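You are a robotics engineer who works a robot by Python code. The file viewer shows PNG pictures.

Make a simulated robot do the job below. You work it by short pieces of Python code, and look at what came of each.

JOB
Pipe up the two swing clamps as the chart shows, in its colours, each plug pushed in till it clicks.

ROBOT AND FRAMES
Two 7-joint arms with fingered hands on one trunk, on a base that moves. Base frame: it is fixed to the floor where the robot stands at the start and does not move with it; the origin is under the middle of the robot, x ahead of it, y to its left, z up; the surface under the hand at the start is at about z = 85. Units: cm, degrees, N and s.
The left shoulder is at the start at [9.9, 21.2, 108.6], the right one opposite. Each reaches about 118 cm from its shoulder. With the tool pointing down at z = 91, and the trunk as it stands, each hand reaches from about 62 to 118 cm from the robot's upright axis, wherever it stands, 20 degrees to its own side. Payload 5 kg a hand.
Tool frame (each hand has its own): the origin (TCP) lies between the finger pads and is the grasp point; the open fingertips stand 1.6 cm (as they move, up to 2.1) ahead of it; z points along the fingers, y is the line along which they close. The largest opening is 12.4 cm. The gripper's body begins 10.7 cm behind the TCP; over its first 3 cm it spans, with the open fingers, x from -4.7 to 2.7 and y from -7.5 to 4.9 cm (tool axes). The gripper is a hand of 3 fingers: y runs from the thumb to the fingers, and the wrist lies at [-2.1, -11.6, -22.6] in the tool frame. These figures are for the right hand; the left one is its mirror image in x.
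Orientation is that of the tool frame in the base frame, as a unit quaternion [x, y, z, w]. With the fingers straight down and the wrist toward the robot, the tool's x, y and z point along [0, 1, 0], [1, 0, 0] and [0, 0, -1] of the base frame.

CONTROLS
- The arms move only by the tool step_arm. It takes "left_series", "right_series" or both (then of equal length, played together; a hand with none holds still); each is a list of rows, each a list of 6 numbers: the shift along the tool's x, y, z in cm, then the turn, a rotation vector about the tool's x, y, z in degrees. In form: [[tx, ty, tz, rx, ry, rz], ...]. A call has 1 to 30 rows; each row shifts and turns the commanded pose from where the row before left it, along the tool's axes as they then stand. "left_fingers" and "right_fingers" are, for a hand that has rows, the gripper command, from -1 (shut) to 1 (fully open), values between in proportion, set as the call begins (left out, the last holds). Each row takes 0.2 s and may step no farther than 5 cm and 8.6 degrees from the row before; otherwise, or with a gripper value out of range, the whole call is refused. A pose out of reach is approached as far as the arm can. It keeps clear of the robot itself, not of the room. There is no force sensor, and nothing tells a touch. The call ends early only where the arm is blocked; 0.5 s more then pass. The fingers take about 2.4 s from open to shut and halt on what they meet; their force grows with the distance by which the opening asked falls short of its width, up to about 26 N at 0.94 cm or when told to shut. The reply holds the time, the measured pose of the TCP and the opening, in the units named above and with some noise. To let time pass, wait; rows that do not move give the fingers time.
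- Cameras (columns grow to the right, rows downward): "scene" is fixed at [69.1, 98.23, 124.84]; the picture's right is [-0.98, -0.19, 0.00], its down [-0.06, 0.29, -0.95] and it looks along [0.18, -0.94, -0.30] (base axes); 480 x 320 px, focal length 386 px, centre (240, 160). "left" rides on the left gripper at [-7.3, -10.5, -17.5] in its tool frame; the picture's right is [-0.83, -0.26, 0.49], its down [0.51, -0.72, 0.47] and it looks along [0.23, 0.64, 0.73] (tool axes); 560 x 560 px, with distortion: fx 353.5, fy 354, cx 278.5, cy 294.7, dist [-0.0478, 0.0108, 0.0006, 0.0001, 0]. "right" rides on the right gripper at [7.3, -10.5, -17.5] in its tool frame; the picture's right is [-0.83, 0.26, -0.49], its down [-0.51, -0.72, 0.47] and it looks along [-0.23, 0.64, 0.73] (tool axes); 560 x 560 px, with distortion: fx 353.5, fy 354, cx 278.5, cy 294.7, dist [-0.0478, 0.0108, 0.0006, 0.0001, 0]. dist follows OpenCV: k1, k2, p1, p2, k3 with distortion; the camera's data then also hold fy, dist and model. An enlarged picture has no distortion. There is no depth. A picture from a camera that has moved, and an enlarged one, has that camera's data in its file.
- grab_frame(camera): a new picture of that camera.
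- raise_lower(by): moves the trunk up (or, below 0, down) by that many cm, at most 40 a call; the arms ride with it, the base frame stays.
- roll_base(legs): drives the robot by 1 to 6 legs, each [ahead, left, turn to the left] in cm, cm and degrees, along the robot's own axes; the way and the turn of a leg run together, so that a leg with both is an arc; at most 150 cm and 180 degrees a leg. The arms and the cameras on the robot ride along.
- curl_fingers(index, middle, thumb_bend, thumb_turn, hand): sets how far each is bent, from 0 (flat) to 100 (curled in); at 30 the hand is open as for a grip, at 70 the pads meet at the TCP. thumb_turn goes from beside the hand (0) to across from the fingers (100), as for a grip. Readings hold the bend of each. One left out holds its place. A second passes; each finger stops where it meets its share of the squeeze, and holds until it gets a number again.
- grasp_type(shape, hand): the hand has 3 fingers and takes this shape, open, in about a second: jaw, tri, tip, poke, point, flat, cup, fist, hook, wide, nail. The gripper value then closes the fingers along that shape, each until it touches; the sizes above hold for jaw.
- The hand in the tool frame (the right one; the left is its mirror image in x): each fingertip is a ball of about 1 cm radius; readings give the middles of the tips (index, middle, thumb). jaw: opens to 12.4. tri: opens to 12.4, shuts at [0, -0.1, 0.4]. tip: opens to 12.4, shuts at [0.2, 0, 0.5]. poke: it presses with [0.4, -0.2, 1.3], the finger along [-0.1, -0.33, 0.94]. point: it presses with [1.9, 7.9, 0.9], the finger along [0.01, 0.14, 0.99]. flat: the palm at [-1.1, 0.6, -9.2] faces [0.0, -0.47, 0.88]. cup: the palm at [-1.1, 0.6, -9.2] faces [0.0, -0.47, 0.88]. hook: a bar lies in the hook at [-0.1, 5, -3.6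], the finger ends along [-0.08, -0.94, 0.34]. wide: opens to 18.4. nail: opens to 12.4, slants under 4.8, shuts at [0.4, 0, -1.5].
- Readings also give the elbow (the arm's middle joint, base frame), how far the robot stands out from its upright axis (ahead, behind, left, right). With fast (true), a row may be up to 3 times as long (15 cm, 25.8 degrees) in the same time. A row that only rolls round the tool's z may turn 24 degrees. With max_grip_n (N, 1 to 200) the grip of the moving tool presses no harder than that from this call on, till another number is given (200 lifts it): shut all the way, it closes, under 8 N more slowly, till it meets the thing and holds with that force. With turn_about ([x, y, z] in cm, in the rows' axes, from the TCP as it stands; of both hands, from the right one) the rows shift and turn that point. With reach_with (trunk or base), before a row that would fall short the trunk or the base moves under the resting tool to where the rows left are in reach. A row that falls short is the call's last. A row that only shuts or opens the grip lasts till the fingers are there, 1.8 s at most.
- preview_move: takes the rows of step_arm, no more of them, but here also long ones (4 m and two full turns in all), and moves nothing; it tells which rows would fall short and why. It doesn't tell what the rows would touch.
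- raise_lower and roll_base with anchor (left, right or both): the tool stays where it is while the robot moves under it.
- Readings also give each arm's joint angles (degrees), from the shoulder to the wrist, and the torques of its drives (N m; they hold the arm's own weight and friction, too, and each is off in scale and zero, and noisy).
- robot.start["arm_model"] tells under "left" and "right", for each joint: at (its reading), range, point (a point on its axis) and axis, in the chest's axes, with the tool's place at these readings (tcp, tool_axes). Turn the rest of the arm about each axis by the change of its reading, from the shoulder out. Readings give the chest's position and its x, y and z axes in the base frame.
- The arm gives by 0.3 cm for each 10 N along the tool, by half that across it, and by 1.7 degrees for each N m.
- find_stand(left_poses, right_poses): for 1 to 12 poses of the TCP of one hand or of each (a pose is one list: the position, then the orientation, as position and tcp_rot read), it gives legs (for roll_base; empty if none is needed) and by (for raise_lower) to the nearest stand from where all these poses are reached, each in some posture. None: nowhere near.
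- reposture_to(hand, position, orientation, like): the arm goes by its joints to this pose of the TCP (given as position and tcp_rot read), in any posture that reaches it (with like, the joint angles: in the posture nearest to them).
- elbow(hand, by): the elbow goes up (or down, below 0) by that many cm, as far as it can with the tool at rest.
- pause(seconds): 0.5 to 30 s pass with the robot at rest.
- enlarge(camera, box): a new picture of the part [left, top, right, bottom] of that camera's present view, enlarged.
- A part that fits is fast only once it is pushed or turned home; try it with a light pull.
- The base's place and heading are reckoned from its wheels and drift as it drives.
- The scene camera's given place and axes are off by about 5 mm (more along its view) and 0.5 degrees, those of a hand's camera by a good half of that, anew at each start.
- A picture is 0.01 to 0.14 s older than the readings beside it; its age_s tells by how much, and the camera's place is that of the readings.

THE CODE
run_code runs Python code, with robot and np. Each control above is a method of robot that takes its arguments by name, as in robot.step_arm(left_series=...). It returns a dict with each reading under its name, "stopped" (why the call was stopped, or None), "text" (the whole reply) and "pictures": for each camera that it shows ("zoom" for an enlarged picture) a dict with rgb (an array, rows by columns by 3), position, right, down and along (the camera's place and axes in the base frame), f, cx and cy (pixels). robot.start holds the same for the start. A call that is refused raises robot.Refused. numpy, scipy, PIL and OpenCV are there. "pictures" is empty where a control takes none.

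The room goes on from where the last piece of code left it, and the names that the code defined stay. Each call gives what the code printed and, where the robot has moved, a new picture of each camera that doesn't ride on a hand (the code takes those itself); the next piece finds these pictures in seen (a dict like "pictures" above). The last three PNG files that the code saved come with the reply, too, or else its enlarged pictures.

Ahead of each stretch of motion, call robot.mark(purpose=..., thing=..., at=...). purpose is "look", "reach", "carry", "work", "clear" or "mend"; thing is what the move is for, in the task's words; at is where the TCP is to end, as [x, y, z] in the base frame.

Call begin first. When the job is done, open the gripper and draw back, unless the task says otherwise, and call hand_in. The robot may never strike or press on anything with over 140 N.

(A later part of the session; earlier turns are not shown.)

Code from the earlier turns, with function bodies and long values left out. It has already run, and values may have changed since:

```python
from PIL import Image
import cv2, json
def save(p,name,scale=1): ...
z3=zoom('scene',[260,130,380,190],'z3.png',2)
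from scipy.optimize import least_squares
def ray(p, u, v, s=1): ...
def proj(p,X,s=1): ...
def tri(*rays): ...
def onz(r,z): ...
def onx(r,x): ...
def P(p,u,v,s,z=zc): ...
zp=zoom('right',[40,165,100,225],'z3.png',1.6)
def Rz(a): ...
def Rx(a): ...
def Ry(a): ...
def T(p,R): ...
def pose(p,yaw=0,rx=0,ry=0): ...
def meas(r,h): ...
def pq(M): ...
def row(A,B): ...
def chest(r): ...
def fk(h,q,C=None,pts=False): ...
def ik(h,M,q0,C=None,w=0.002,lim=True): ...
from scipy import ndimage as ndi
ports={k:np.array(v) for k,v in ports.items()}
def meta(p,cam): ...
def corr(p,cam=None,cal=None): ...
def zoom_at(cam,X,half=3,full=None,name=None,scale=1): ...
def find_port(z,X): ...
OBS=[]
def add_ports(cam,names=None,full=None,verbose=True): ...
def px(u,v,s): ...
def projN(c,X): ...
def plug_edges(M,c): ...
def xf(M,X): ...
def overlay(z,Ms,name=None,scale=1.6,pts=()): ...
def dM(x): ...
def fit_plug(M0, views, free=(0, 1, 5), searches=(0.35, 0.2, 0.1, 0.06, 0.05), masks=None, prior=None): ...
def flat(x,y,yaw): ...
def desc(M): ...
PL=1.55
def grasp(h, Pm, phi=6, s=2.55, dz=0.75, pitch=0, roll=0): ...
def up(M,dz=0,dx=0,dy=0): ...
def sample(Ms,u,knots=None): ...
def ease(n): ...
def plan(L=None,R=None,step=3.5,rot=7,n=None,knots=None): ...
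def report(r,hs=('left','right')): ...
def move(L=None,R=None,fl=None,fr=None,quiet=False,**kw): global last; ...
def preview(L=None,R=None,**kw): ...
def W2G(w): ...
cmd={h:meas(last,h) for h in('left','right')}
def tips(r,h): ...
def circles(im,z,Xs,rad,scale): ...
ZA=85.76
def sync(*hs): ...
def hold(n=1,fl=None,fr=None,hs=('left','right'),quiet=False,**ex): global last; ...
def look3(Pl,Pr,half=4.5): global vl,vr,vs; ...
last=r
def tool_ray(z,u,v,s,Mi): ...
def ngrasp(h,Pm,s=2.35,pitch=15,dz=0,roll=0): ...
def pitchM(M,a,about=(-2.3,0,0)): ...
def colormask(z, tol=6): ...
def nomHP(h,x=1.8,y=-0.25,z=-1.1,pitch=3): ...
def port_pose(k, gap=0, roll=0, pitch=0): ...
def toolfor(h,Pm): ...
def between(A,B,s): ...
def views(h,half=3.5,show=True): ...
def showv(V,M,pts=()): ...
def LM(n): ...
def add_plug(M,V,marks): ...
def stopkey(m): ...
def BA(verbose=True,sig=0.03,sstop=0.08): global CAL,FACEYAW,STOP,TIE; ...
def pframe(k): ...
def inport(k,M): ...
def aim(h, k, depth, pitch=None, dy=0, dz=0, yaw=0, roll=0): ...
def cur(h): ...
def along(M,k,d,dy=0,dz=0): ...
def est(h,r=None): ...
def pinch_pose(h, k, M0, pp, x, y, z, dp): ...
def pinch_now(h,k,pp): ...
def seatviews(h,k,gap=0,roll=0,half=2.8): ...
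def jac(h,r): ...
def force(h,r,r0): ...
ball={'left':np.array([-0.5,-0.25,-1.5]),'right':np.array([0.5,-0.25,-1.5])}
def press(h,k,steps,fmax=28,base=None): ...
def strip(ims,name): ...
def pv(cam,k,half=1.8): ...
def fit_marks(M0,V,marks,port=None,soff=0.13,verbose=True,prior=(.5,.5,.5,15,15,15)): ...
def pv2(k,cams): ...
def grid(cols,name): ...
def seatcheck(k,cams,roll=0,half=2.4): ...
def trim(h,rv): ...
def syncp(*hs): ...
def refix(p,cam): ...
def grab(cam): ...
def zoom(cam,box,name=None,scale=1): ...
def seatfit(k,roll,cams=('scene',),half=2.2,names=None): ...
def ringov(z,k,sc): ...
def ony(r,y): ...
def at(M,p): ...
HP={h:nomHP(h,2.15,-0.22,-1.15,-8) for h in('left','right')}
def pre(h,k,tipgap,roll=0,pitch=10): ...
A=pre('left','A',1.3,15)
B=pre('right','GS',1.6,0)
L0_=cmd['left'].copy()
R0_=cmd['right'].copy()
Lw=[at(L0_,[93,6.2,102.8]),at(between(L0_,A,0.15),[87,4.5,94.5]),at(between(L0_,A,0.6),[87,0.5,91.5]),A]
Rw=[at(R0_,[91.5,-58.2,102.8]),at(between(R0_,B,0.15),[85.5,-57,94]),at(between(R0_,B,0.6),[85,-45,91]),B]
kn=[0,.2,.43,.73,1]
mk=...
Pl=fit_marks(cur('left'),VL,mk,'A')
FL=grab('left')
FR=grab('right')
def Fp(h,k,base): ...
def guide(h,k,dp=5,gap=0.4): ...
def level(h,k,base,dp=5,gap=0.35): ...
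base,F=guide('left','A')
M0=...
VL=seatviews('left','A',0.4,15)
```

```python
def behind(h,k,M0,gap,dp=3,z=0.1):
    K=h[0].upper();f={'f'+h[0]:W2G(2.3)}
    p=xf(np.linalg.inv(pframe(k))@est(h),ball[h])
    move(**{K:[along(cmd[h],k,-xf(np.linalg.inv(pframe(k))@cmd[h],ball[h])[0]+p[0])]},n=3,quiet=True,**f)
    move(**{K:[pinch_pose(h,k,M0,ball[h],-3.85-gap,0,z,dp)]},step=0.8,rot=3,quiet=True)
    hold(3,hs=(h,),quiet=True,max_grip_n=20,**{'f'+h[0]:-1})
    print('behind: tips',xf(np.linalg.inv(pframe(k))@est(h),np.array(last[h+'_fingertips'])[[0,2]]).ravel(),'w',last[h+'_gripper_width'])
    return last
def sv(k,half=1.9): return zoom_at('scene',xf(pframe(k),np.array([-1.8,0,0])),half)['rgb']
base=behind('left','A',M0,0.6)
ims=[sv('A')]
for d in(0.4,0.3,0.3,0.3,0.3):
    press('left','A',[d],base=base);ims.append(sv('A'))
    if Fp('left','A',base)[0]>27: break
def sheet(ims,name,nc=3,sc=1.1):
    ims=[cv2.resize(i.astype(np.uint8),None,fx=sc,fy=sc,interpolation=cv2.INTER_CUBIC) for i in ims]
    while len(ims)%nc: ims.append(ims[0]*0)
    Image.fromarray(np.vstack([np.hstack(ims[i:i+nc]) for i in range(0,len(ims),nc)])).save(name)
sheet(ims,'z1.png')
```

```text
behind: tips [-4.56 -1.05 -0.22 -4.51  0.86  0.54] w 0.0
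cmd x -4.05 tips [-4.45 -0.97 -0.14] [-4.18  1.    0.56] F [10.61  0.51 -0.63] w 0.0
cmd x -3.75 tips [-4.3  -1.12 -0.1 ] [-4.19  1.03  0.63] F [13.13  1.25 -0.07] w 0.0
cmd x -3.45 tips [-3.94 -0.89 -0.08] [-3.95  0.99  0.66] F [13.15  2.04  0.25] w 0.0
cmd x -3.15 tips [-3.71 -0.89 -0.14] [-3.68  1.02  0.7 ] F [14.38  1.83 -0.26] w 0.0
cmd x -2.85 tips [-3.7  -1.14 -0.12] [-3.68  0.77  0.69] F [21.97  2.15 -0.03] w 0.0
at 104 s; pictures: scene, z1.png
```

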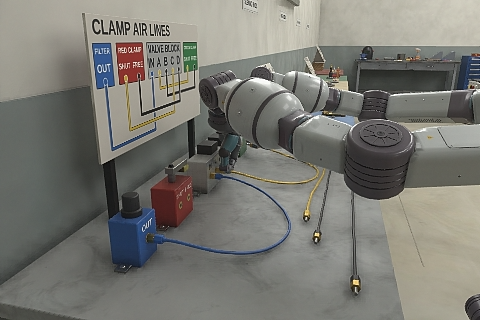

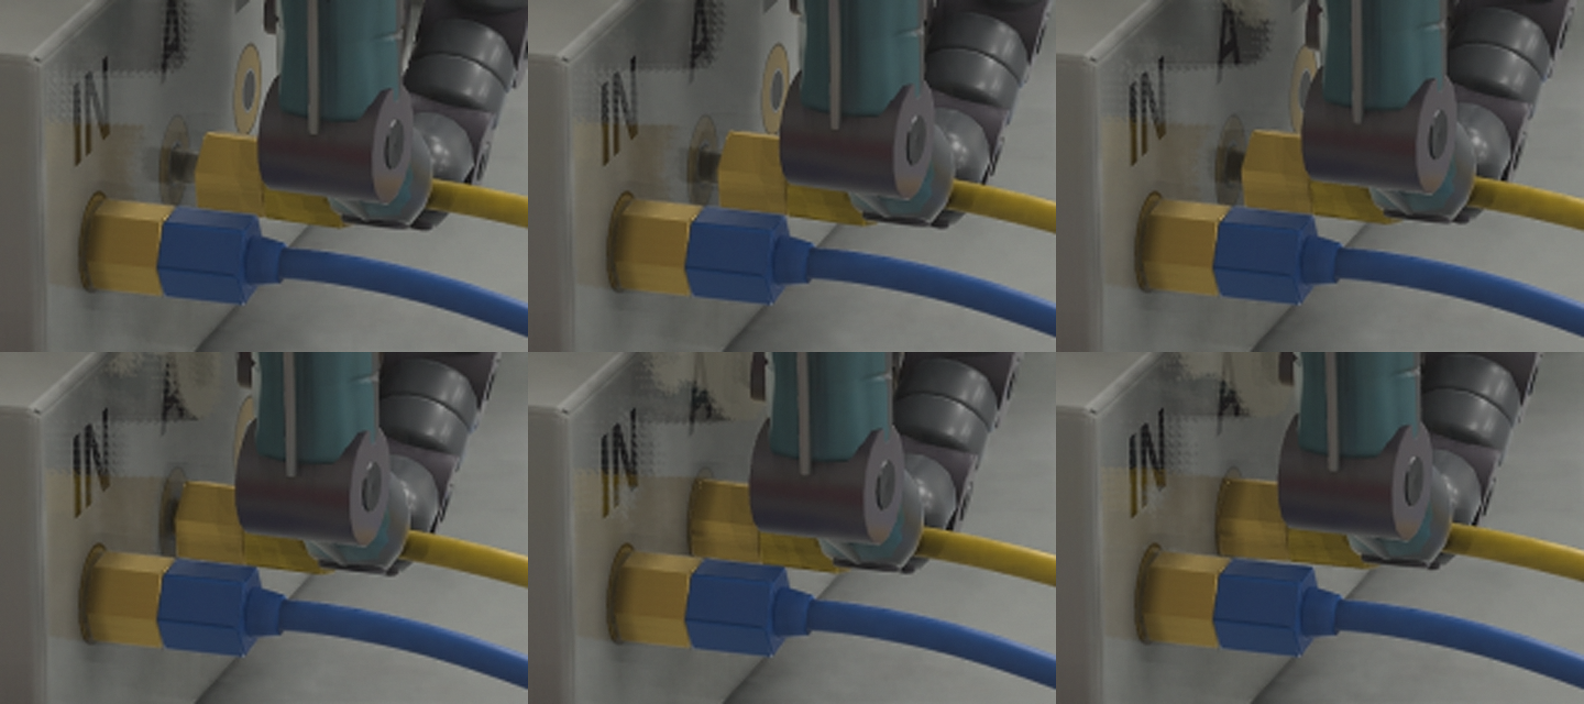

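```python
ims=ims[-1:]
press('left','A',[0.3],base=base);ims.append(sv('A'))
press('left','A',[-1.9],base=base);ims.append(sv('A'))
def crops(ims,name,box=(110,90,290,220)):
    cr=[cv2.resize(i[box[1]:box[3],box[0]:box[2]].astype(np.uint8),None,fx=4,fy=4,interpolation=cv2.INTER_CUBIC) for i in ims]
    for c in cr:
        for x in range(0,c.shape[1],80): cv2.line(c,(x,0),(x,c.shape[0]),(255,0,255),1)
    Image.fromarray(np.vstack(cr)).save(name)
crops(ims,'z1.png',(120,110,400,200))
```

```text
cmd x -2.55 tips [-3.64 -1.03 -0.05] [-3.6   0.96  0.74] F [31.47  2.39  1.07] w 0.0
cmd x -4.45 tips [-4.36 -0.85 -0.3 ] [-3.95  0.95  0.58] F [-9.02  0.97 -0.32] w 0.0
at 105 s; pictures: scene, z1.png
```

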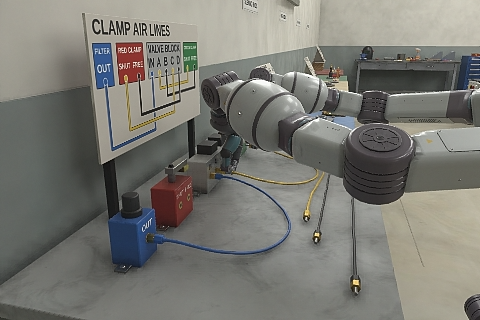

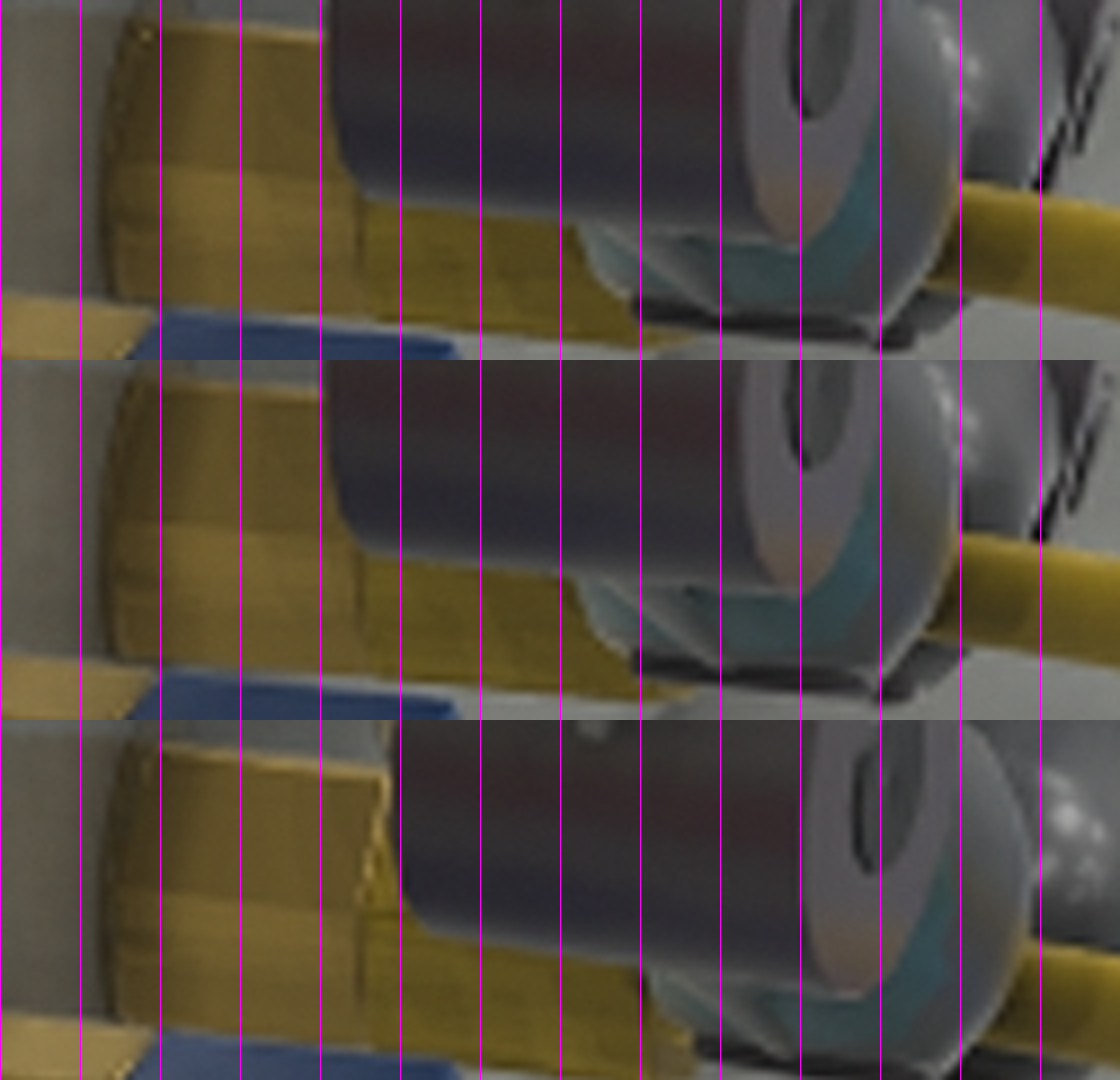

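```python
robot.mark(purpose='clear',thing='yellow plug in valve block A',at=list(map(float,up(cmd['left'],3.5)[:3,3])))
r=move(L=[along(cmd['left'],'A',0.3)],n=3,fl=W2G(2.8),quiet=True)
A=along(cmd['left']@T([0,0,-3.5],np.eye(3)),'A',-0.7)
r=move(L=[A],step=2)
syncp('left')
FL=grab('left');save(FL,'z1.png',1.6)
zi=zoom_at('left',xf(pframe('IN'),np.array([-1.2,0,0])),2.3);overlay(zi,[port_pose('IN')],'z2.png');save(zi,'z3.png',1.6)
Ma,va=seatfit('A',15)
```

```text
rows 2
left pos [91.22 -3.87 91.58] err [0.06 0.08 0.03] rot [ 0.1   0.16 -0.07] w 2.82 tips [[-0.39, 2.38, -1.41], [1.32, -0.44, -5.62], [-0.28, -2.49, -1.69]] q [121.1, 11.9, -66.8, 57.5, 87.0, -87.4, -48.2]
t 107.6 stopped None chest [8.29, 0.01, 109.67]
in A: tip [ 1.55  0.02 -0.08] front [ 0.    0.03 -0.1 ] yaw -0.2 pitch 0.7 (119, 113)
at 108 s; pictures: scene, z1.png, z2.png, z3.png
```

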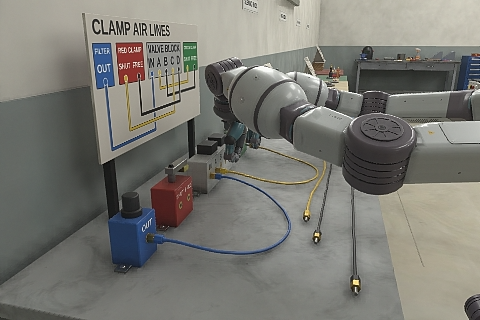

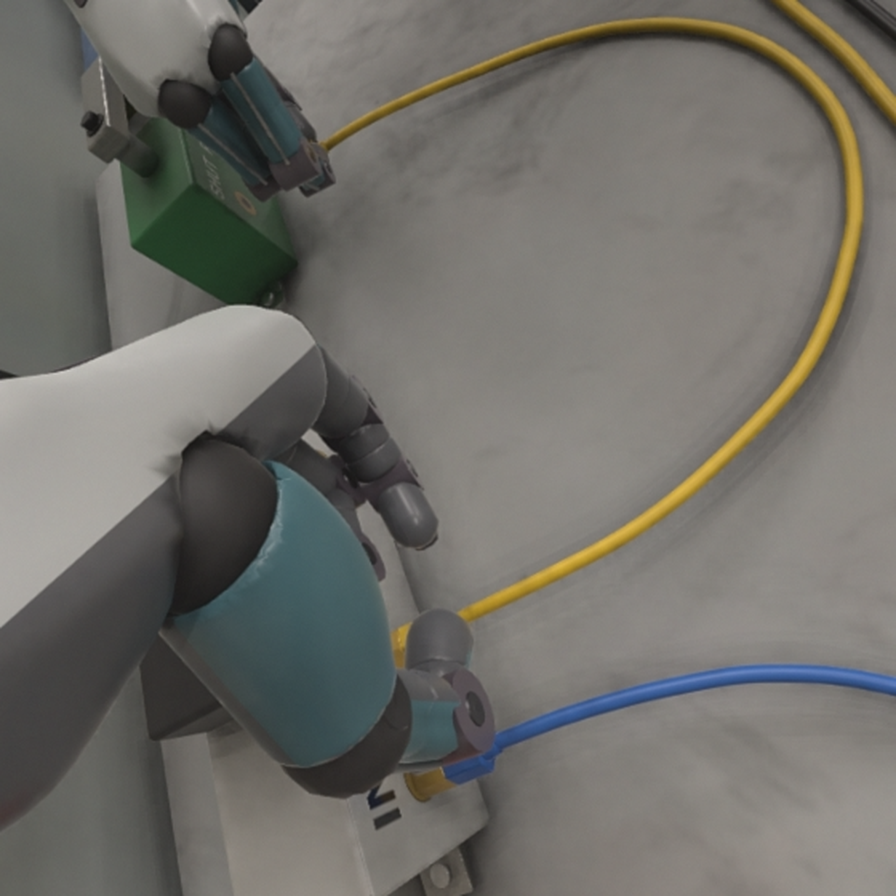

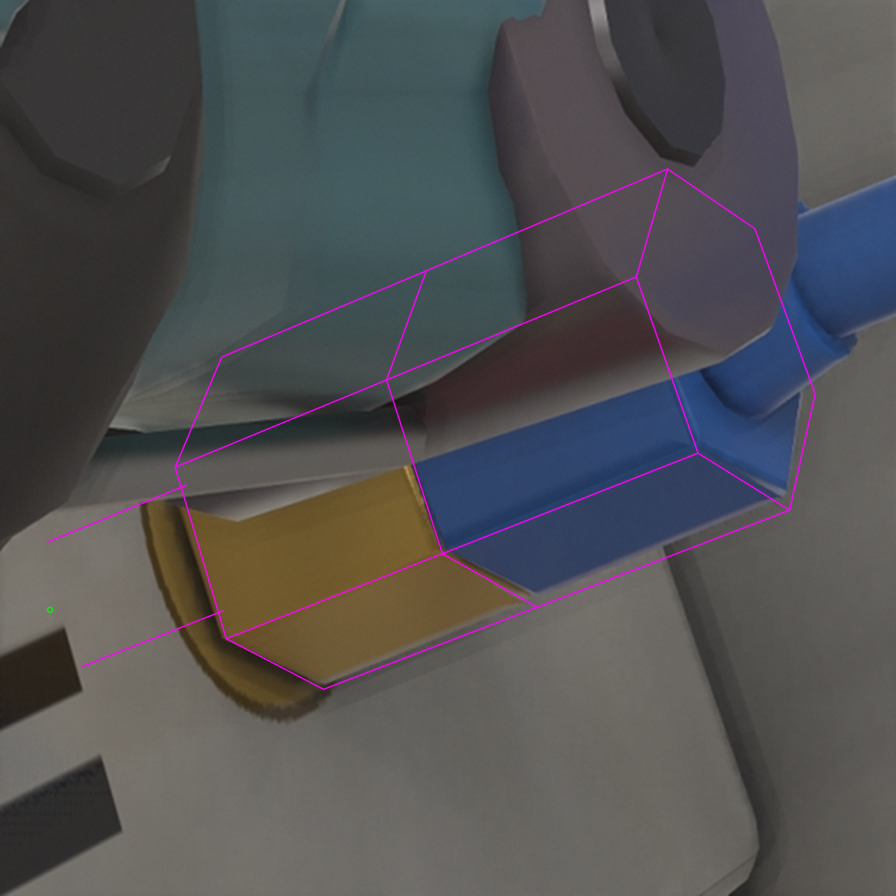

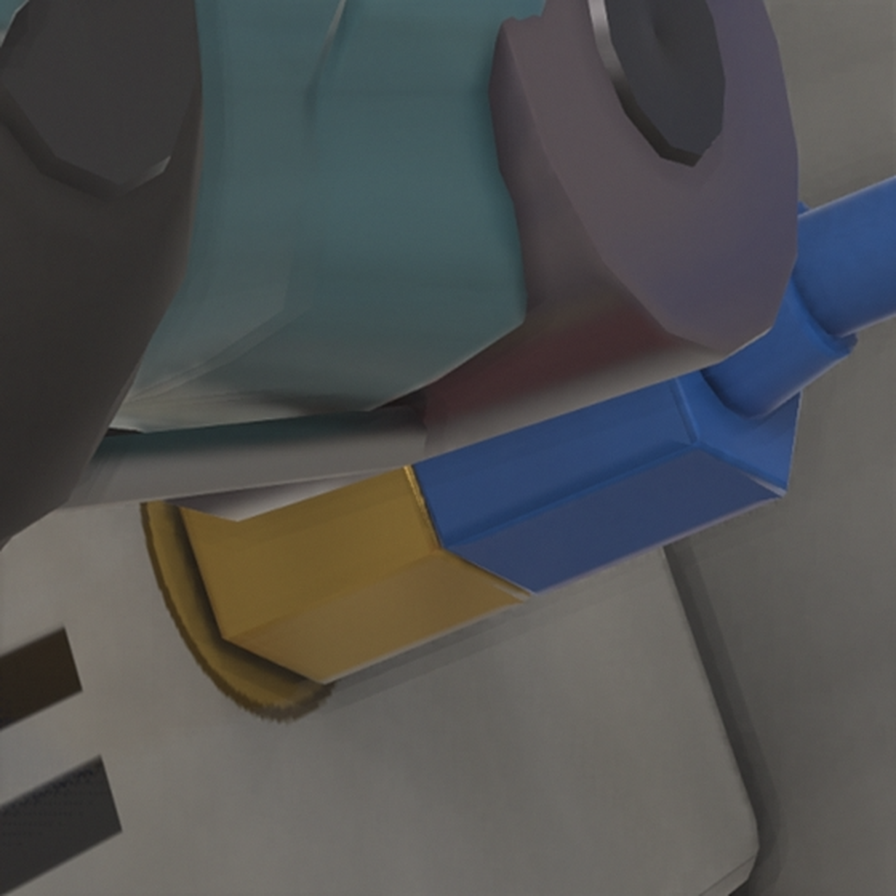

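```python
def ring_fit(z,k,R=None,sr=0.25):
    # shift of the camera that lays the ring's outer edge on the picture
    c=corr(z);im=cv2.GaussianBlur(z['rgb'].astype(np.float32),(0,0),1.2);F=pframe(k)
    hsv=cv2.cvtColor(im.astype(np.uint8),cv2.COLOR_RGB2HSV).astype(np.float32)
    yel=(im[...,0]+im[...,1]-2*im[...,2])/(im.sum(2)+20)
    th=np.linspace(0,2*np.pi,90,endpoint=False);U=np.c_[0*th,np.cos(th),np.sin(th)];x=np.array([0,0,R or 0.96])
    for s_ in(sr,0.1):
        off=x[0]*c['right']+x[1]*c['down'];rs=x[2]+np.arange(-s_,s_,0.004);D=[]
        for u in U:
            uv=projN(c,xf(F,rs[:,None]*u)+off)
            if uv.min()<1 or uv[:,0].max()>im.shape[1]-2 or uv[:,1].max()>im.shape[0]-2: continue
            y=ndi.map_coordinates(yel,[uv[:,1],uv[:,0]],order=1);l=ndi.map_coordinates(im.mean(2),[uv[:,1],uv[:,0]],order=1)
            if y[-1]>0.08 or y.max()<0.15: continue
            i=np.where(y>(y.max()+y[-1])/2)[0][-1];D.append((u,uv[i]))
        if len(D)<8: return None
        Uu=np.array([d[0] for d in D]);UV=np.array([d[1] for d in D]);ppc=c['f']/((ports[k]-c['position'])@c['along'])
        def f(x):
            o=x[0]*c['right']+x[1]*c['down'];p=projN(c,xf(F,x[2]*Uu)+o);t=projN(c,xf(F,x[2]*Uu+0.01*np.cross([1,0,0],Uu))+o)-p;t/=np.linalg.norm(t,axis=1)[:,None]
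            return np.r_[(t[:,0]*(UV-p)[:,1]-t[:,1]*(UV-p)[:,0])/ppc,(x[2]-(R or 0.96))*(10 if R else 0.01),x[:2]*0.03]
        s=least_squares(f,x,loss='cauchy',f_scale=0.01);x=s.x
    return x,len(D),np.median(np.abs(s.fun)),x[0]*c['right']+x[1]*c['down']
zc_=zoom_at('scene',ports['RS'],2);print(ring_fit(zc_,'RS'));print(ring_fit(zp|{'cam':'right'},'A'))
Rr=ring_fit(zp|{'cam':'right'},'A')[0][2]
rf=ring_fit(zi,'IN',Rr);print(rf)
zi2=dict(zi);zi2['position']=zi['position']-rf[3]
M=fit_marks(port_pose('IN'),{'a':zi2},{'a':dict(f1=(226,638),f0=(325,683),m1=(442,547),m0=(532,596),r1=(695,447),r0=(785,495),r5=(800,397))},'IN',soff=0.005,prior=(1,.03,.03,15,15,15))
```

```text
None
(array([-0.01,  0.08,  0.93]), 90, np.float64(0.0013233271414467133), array([-0.06, -0.04, -0.04]))
(array([-0.14,  0.01,  0.93]), 25, np.float64(0.0025139091536067783), array([ 0.12, -0.04,  0.06]))
in IN: tip [ 1.41  0.02 -0.02] front [-0.14  0.01 -0.01] yaw 0.5 pitch -0.2
 res [-0.4 -0.3 -0.6  0.2 -0.5  0.4  0.5  0.6 -0.3 -0.2  0.2  0.9  1.8 -2.8 -0.  -0.  -0.  -0.1 -0.2 -0.2 -0.1  0.   0. ]
 offs {'a': array([-0., -0., -0.])} sd [0.02 0.01 0.03 1.43 0.96 0.5 ]
at 108 s; pictures: 458_zoom.png
```

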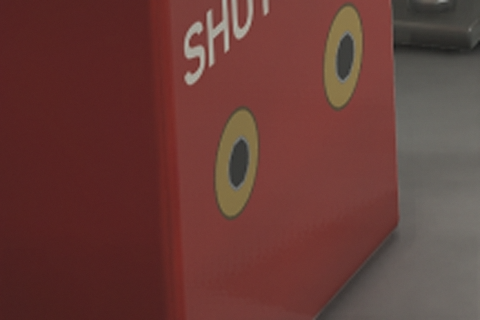

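```python
def upright(h,k,roll=0,pitch=4):
    sg=1 if h=='left' else -1
    return T([0,0,0],pframe(k)[:3,:3]@Rx(roll)@(np.diag([1.,-1,-1]) if h=='left' else np.diag([-1.,1,-1]))@Ry(sg*pitch))
U=upright('left','IN',-5,4)
G=pinch_pose('left','IN',U,ball['left'],-4.15,0,0.2,0)
print(preview(L=[up(G,3.0),G],step=1.5,rot=5))
robot.mark(purpose='mend',thing='blue plug in valve block IN',at=list(map(float,G[:3,3])))
b0=last
r=move(L=[up(G,3.0),G],step=1.6,rot=5,fl=W2G(2.3))
print(Fp('left','IN',b0))
r=hold(3,hs=('left',),fl=-1,max_grip_n=20)
base=last;ims=[sv('IN')]
press('left','IN',[0.9],base=base);ims.append(sv('IN'))
press('left','IN',[0.55],base=base);ims.append(sv('IN'))
crops(ims,'z1.png',(120,110,400,200))
```

```text
every row is in reach
left fingertips at the last pose, as now bent (base frame): [[91.8, -1.2, 89.8], [93.4, 2.0, 93.9], [92.2, 3.7, 89.7]]
rows 11
left pos [92.53  1.1  88.31] err [ 0.13 -0.04 -0.  ] rot [-0.04  0.17 -0.03] w 2.32 tips [[-0.48, 2.19, -1.41], [1.32, -0.44, -5.62], [-0.37, -2.24, -1.61]] q [112.3, 18.6, -56.3, 57.1, 97.3, -82.3, -61.6]
t 110.1 stopped None chest [8.24, 0.03, 109.77]
[-0.25 -1.73  0.09]
left pos [92.46  1.18 88.38] err [0.06 0.04 0.07] rot [-0.04  0.18  0.08] w 0.14 tips [[-0.64, 0.91, -1.53], [1.26, -0.47, -6.57], [-0.28, -1.32, -1.69]] q [112.2, 18.6, -56.3, 57.1, 97.3, -82.3, -61.5]
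t 112.0 stopped None chest [8.28, 0.04, 109.77]
cmd x -3.25 tips [-4.16 -1.03  0.18] [-3.78  0.92  0.23] F [18.47 -1.13 -2.15] w 0.01
cmd x -2.70 tips [-3.76 -1.14  0.29] [-3.61  0.92  0.26] F [27.99 -0.06 -1.42] w 0.02
at 114 s; pictures: scene, z1.png
```

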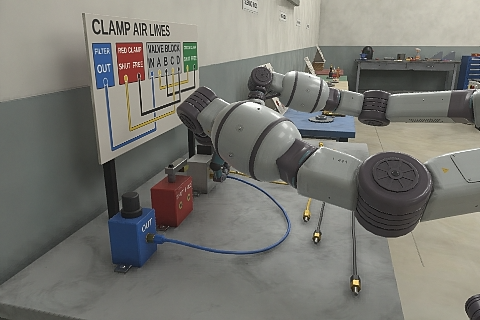

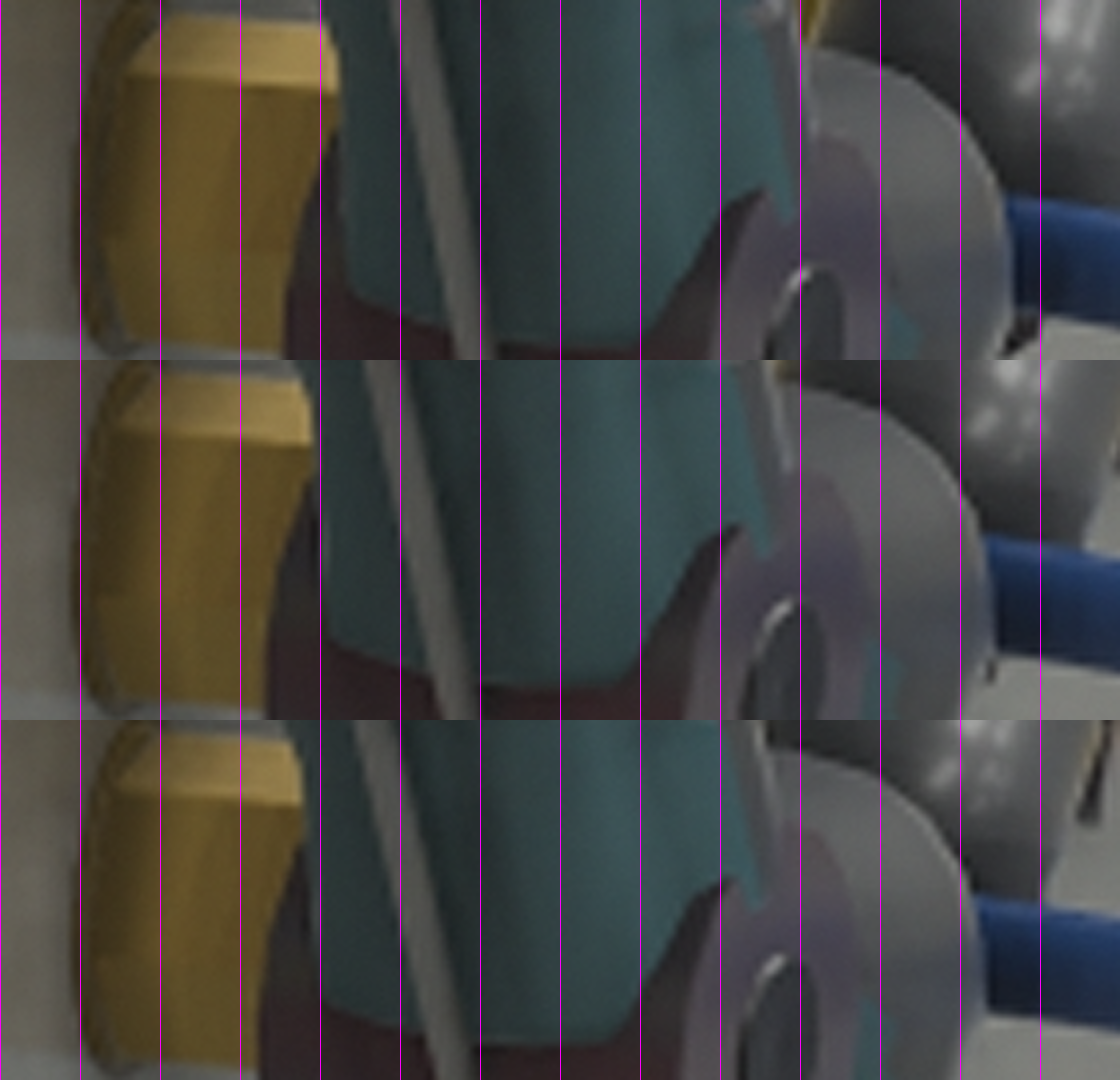

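```python
ims=ims[-1:]
press('left','IN',[-1.75],base=base);ims.append(sv('IN'))
crops(ims,'z1.png',(120,110,400,200))
```

```text
cmd x -4.45 tips [-4.47 -0.92  0.11] [-4.21  0.95  0.26] F [-9.39 -1.1  -1.43] w 0.0
at 115 s; pictures: scene, z1.png
```

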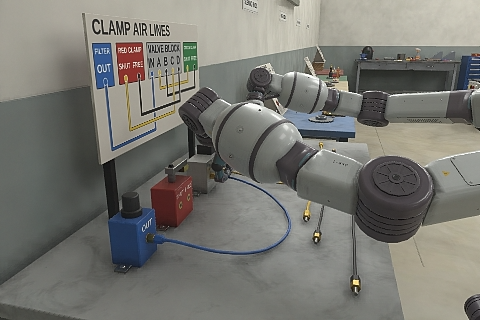

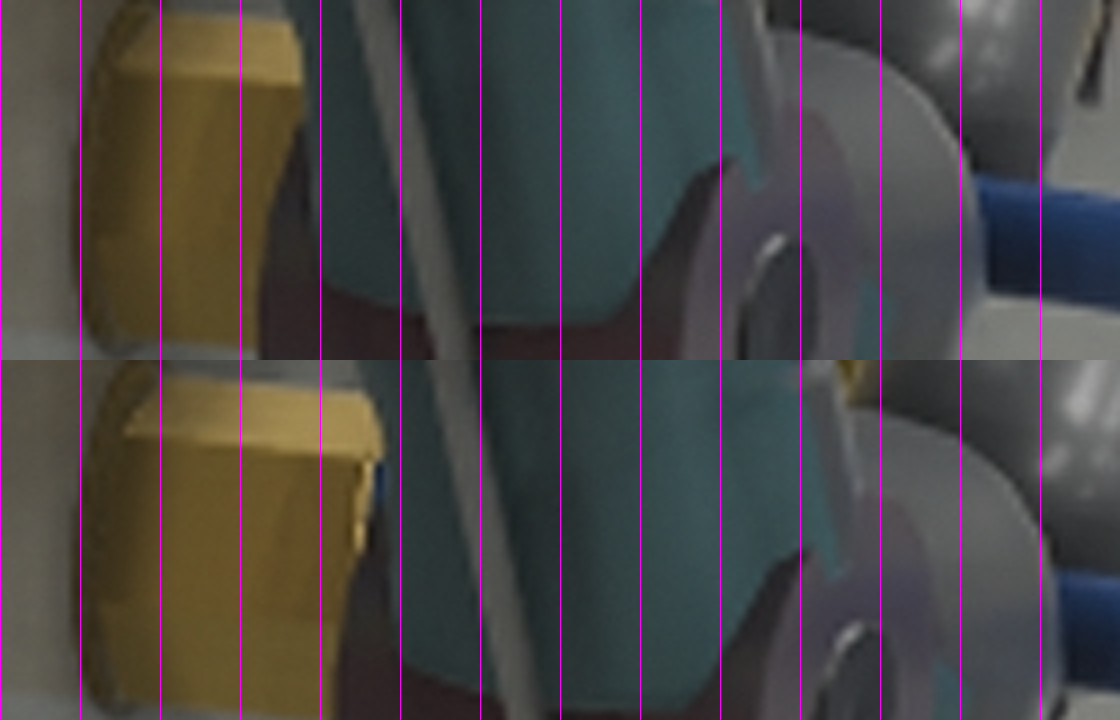

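```python
K1L=flat(66.5,25.2,84)
Lh=up(ngrasp('left',K1L,pitch=10),7,dx=-1.5)
robot.mark(purpose='clear',thing='blue plug in valve block IN',at=list(map(float,Lh[:3,3])))
r=move(L=[along(cmd['left'],'IN',0.3)],n=3,fl=W2G(2.5),quiet=True)
A=along(up(cmd['left'],3.5),'IN',-0.8)
r=move(L=[A,up(between(A,Lh,0.5),3),Lh],step=3.5,rot=7,fl=W2G(2.8))
syncp()
VR=views('right',2.8,show=False)
VR['other']=zoom_at('right',ports['GF'],2)
overlay(VR['own'],[cur('right')],'z1.png');overlay(VR['scene'],[cur('right')],'z3.png',2,[ports['GS']]);overlay(VR['other'],[],'z2.png',1.6,[ports['GF']])
print(find_port(VR['other'],ports['GF']))
_=seatfit('IN',0);_=seatfit('A',15)
```

```text
rows 20
left pos [65.16 23.25 91.45] err [ 0.1  -0.15 -0.09] rot [-0.18 -0.17 -0.28] w 2.8 tips [[-0.4, 2.37, -1.39], [1.26, -0.4, -5.74], [-0.33, -2.52, -1.65]] q [106.7, 60.8, -59.8, 132.4, 54.8, -93.9, 53.2]
t 120.9 stopped None chest [8.24, -0.09, 109.89]
None
in IN: tip [ 1.52 -0.   -0.01] front [-0.03 -0.   -0.02] yaw 0.0 pitch 0.3 (156, 154)
in A: tip [ 1.53  0.02 -0.07] front [-0.02  0.02 -0.08] yaw -0.1 pitch 0.2 (159, 156)
at 121 s; pictures: scene, z1.png, z3.png, z2.png
```

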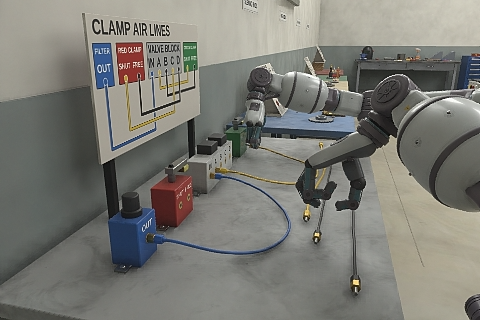

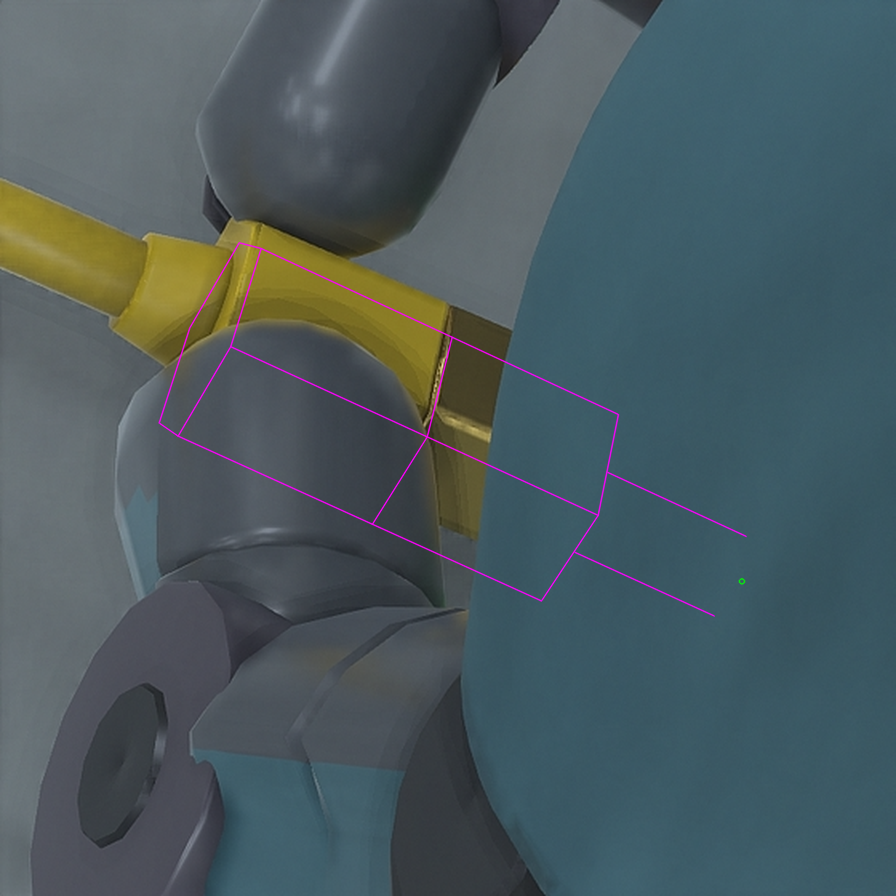

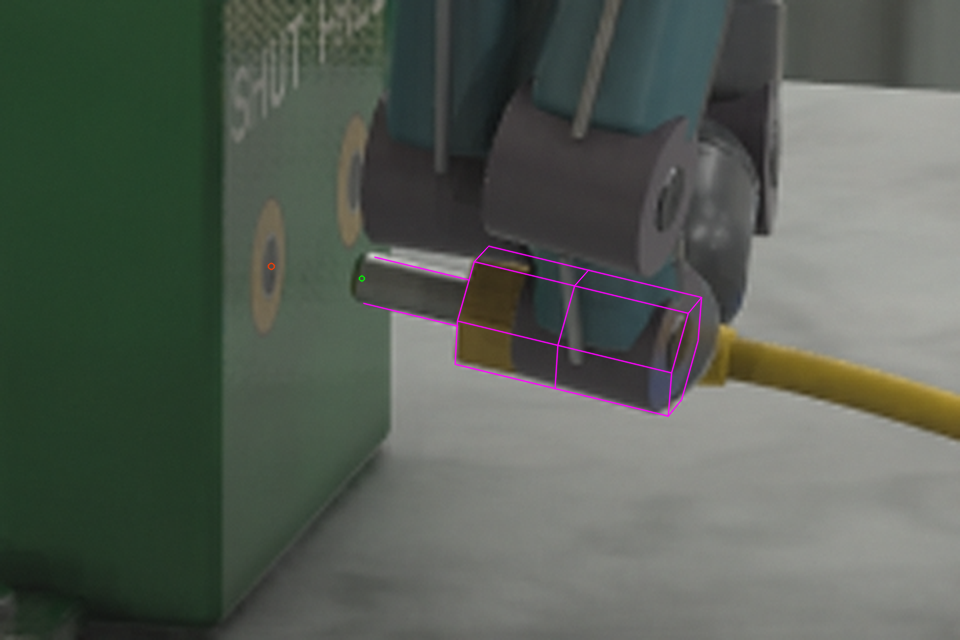

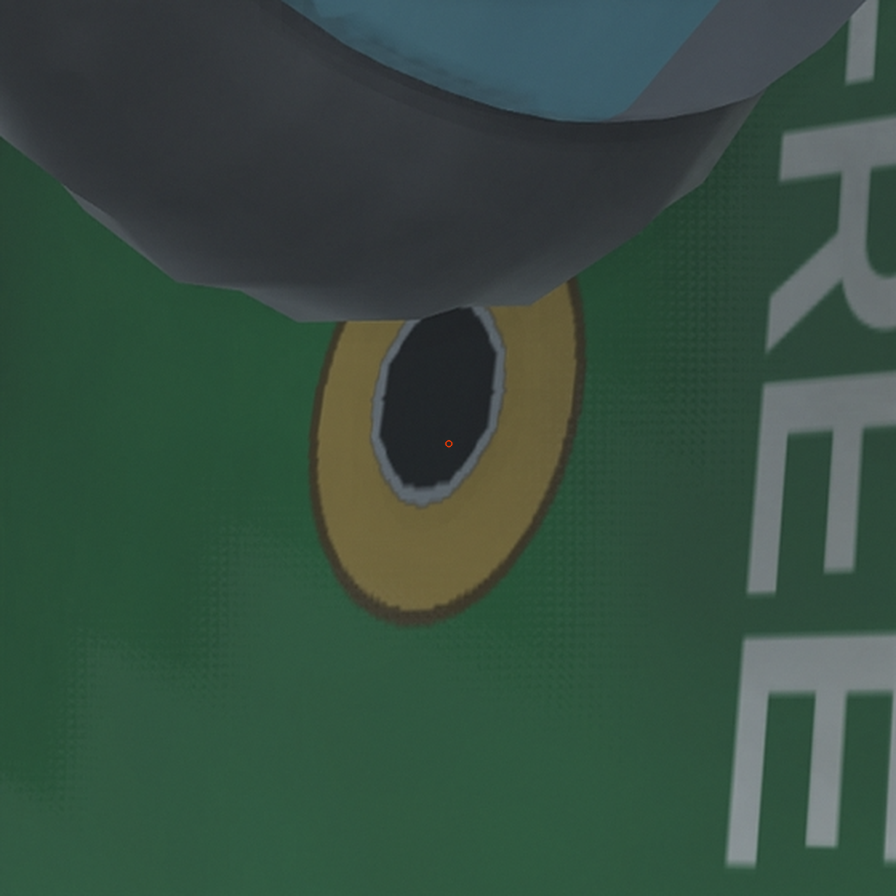

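```python
def xfer(zsrc,u,v,zdst,s=1.6,sd=1.6):
    o,d=ray(corr(zsrc),u,v,s);return tuple(proj(corr(zdst),o+20*d,sd))
mk=dict(own=dict(m1=(451,305),m2=(428,416),r1=(260,224),r0=(235,219),boot=(130,277),e1=(512,330),e2=(492,438),e3=(473,539),e3b=(440,524),GF=xfer(VR['other'],439,397,VR['own'])),
 scene=dict(tip=(358,277),boot=(728,358),f5=(456,359),f1=(474,263),f0=(459,321),GS=(269,266)))
Pr=fit_marks(cur('right'),VR,mk,'GS',soff=0.15)
OBS.append(('GF',meta(VR['other'],'right'),px(439,397,1.6)));OBS.append(('GS',meta(VR['scene'],'scene'),px(269,266,2)))
HP['right']=np.linalg.inv(cmd['right'])@Pr;print(HP['right'])
```

```text
in GS: tip [-1.29  0.2  -0.04] front [-2.82  0.15 -0.28] yaw 2.0 pitch 9.1
 res [-0.1  0.8  0.1 -1.8 -0.3 -0.1 -0.1 -0.6  0.5  0.6  1.2 -0.3 -0.1  0.1  0.1  0.1 -0.6  1.1  0.1  0.2  0.4  0.6  0.2 -0.3  0.8 -0.3 -1.1 -0.3 -0.7  0.6  0.
  0.8  0.2 -0.1  0.  -0.1  0.2  0.   0.1  0.1]
 offs {'own': array([-0.09,  0.17,  0.02]), 'scene': array([ 0.02,  0.  , -0.  ])} sd [0.02 0.04 0.03 1.94 0.63 0.76]
[[-0.99  0.03  0.12 -2.14]
 [ 0.03  1.   -0.01 -0.18]
 [-0.12 -0.01 -0.99 -1.19]
 [ 0.    0.    0.    1.  ]]
at 121 s; pictures: none, as the robot has not moved
```

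```python
robot.mark(purpose='work',thing='yellow plug into green clamp SHUT',at=list(map(float,aim('right','GS',1.55,0)[:3,3])))
base,F=guide('right','GS')
if F[0]<6.5:
    M0,pp=level('right','GS',base)
def sideview(h,k,gap,roll=0,name='z3.png'):
    Pm=port_pose(k,gap,roll);z=zoom_at('scene',xf(Pm,np.array([-1.2,0,0])),2.4);overlay(z,[Pm],name,2,[ports[k],xf(Pm,LM('boot'))])
    z2_=zoom_at(h,xf(Pm,np.array([-1.2,0,0])),3.3);overlay(z2_,[Pm],'z1.png',1.6,[ports[k]])
sideview('right','GS',0.5)
```

```text
entered: F [ 3.57 -0.39 -0.08] pos err [-0.28 -0.15  0.06]
levelled: s 2.61 pinch [-3.   -0.03 -0.09] F [ 8.66 -2.02  4.13]
at 124 s; pictures: scene, z3.png, z1.png
```

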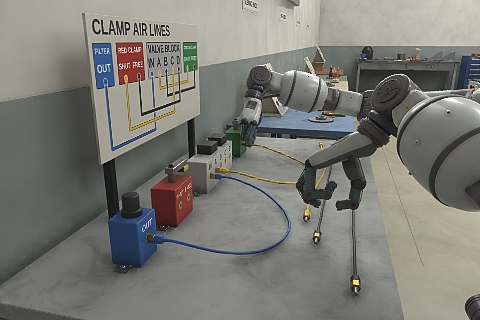

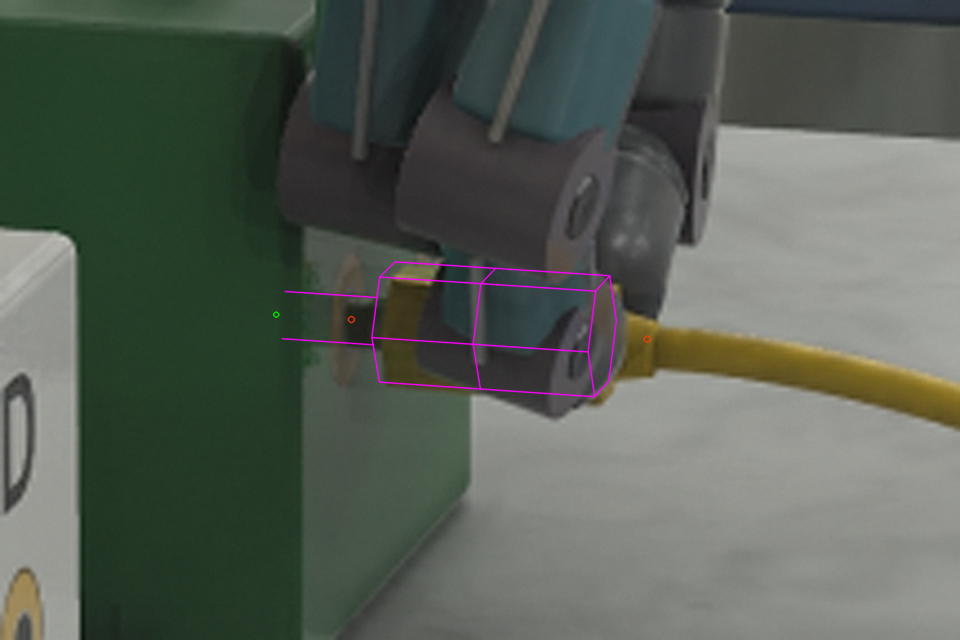

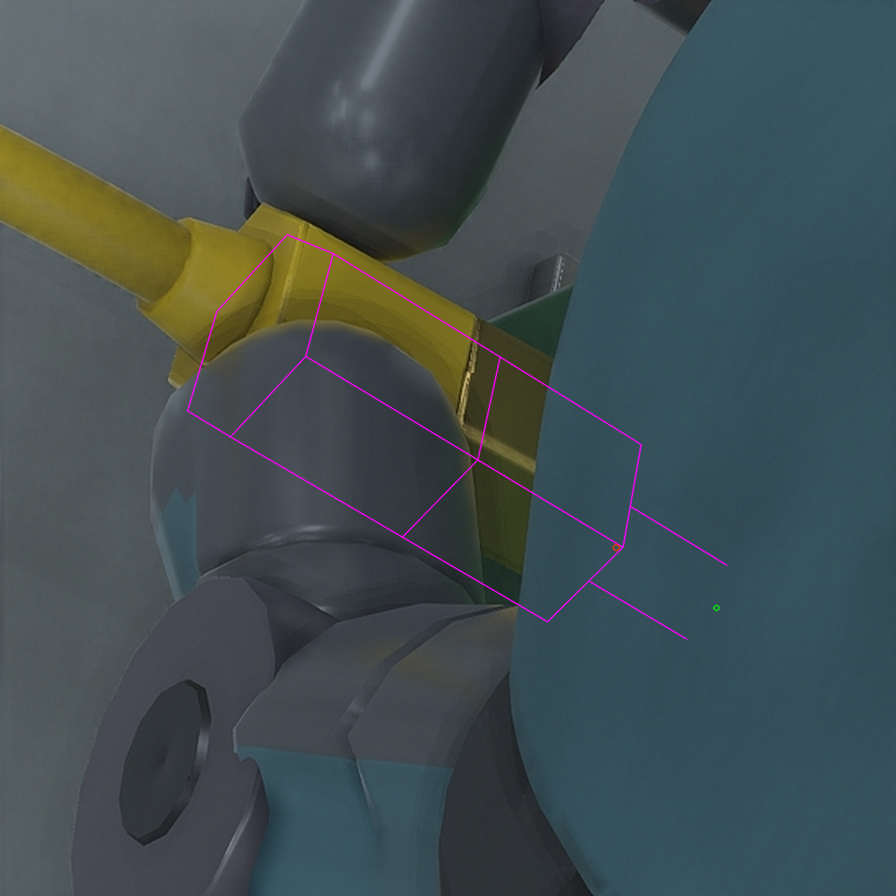

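```python
def home(h,k,M0,gap,dp=3,z=0.1):
    K=h[0].upper();base=behind(h,k,M0,gap,dp,z);ims=[sv(k)]
    def go(d,n):
        move(**{K:[along(cmd[h],k,d)]},n=n,quiet=True);F=Fp(h,k,base)
        tp=xf(np.linalg.inv(pframe(k))@est(h),np.array(last[h+'_fingertips'])[[0,2]])
        print('cmd x %.2f tips x'%xf(np.linalg.inv(pframe(k))@cmd[h],ball[h])[0],tp[:,0],'F',F,'w',last[h+'_gripper_width']);return F[0]
    F=go(gap+1.2,6)
    if F<25: F=go(min(0.6,(29-F)/28),2)
    ims.append(sv(k))
    if F>23:
        go(-(F+8)/22.5,3);ims.append(sv(k))
    crops(ims,'z1.png',(110,110,400,200));return base
base=home('right','GS',M0,0.62)
```

```text
behind: tips [-4.62  0.83  0.28 -4.42 -1.23  0.5 ] w 0.01
cmd x -2.65 tips x [-3.83 -3.73] F [20.87 -0.21  2.36] w 0.01
cmd x -2.36 tips x [-3.7  -3.74] F [35.05 -0.78  6.13] w 0.01
cmd x -4.27 tips x [-4.18 -3.99] F [-7.42  0.8  -0.97] w 0.01
at 133 s; pictures: scene, z1.png
```

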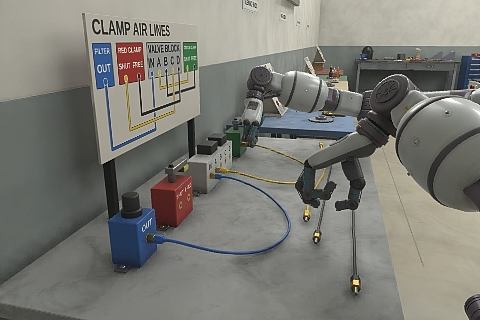

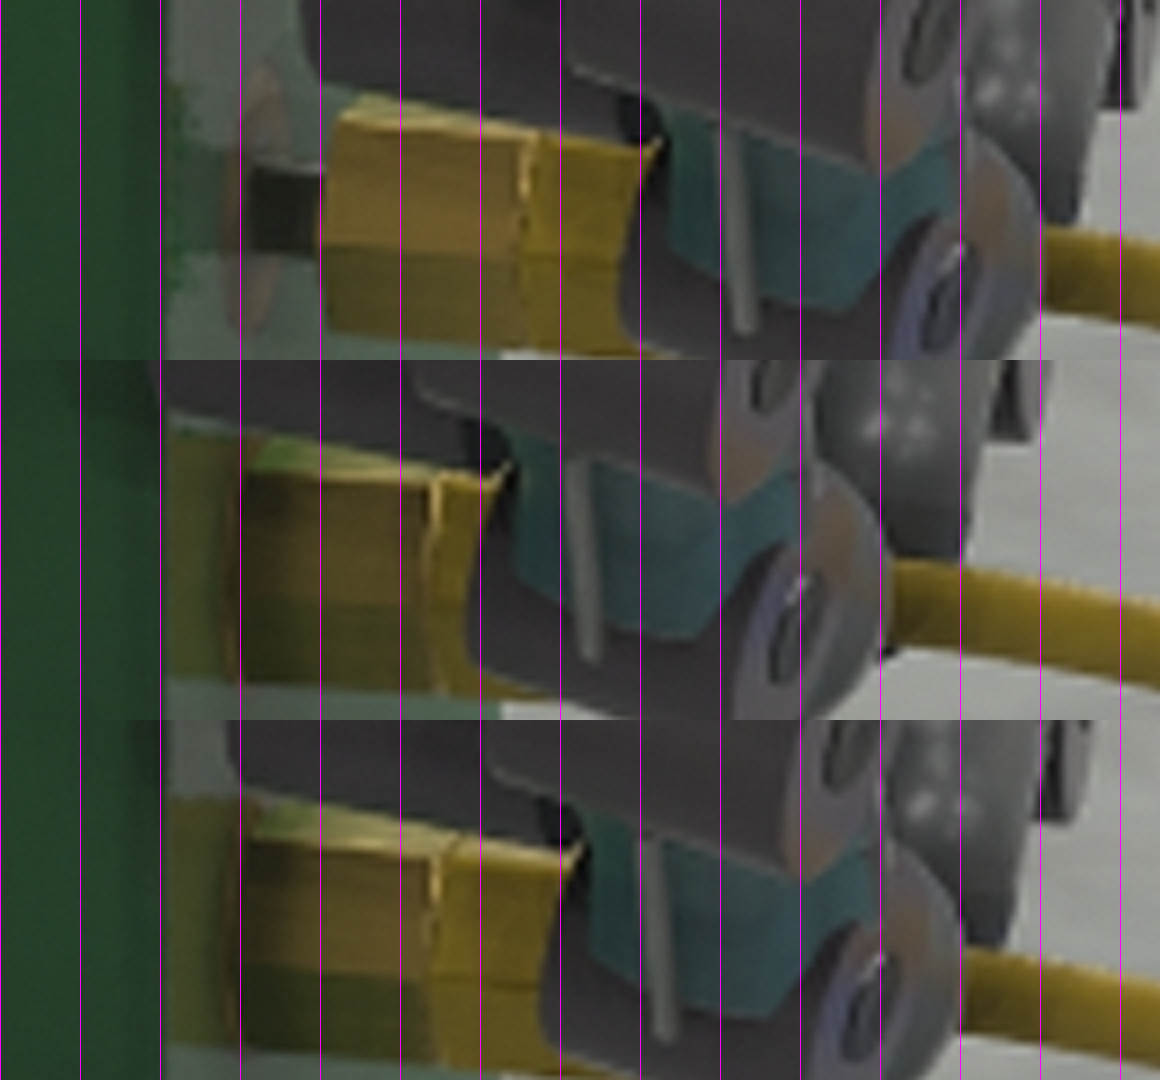

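```python
for nm,uv in dict(yel=(488,200),blk1=(589,260),blk2=(736,368)).items(): print(nm,onz(ray(corr(z3),*uv,2),ZA))
X=onz(ray(corr(z3),589,260,2),ZA)
K1R=flat(X[0]-0.25,X[1]-3,-95)
Rh=up(ngrasp('right',K1R,pitch=10),7,dx=-1.5)
robot.mark(purpose='clear',thing='yellow plug in green clamp SHUT',at=list(map(float,up(cmd['right'],3.5)[:3,3])))
r=move(R=[along(cmd['right'],'GS',0.3)],n=3,fr=W2G(2.8),quiet=True)
A=along(up(cmd['right'],3.5),'GS',-0.8)
print(preview(R=[A,up(between(A,Rh,0.5),3),Rh]))
robot.mark(purpose='reach',thing='black tube, right plug',at=list(map(float,ngrasp('right',K1R,pitch=10)[:3,3])))
r=move(R=[A,up(between(A,Rh,0.5),3),Rh],step=3.5,rot=7)
syncp()
FL=grab('left');FR=grab('right');save(FL,'z1.png',1.6);save(FR,'z2.png',1.6)
M,v=seatfit('GS',0);_=overlay(v[0],[M],'z3.png',2,[ports['GS']])
```

```text
yel [ 65.68 -52.41  85.76]
blk1 [ 61.15 -42.38  85.76]
blk2 [ 55.77 -27.08  85.76]
every row is in reach
right fingertips at the last pose, as now bent (base frame): [[62.1, -43.2, 93.0], [59.2, -43.9, 97.6], [57.2, -42.9, 93.4]]
rows 20
right pos [ 59.48 -43.6   91.68] err [-0.33  0.03  0.14] rot [ 0.34 -0.05 -0.04] w 2.9 tips [[0.39, 2.4, -1.37], [-1.28, -0.36, -5.71], [0.24, -2.46, -1.77]] q [99.0, 88.6, -54.1, 132.9, 61.8, -78.9, 47.4]
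t 138.8 stopped None chest [8.24, 0.02, 109.82]
in GS: tip [ 1.56  0.   -0.01] front [ 0.01 -0.   -0.05] yaw 0.0 pitch 1.3 (161, 152)
at 139 s; pictures: scene, z1.png, z2.png, z3.png
```

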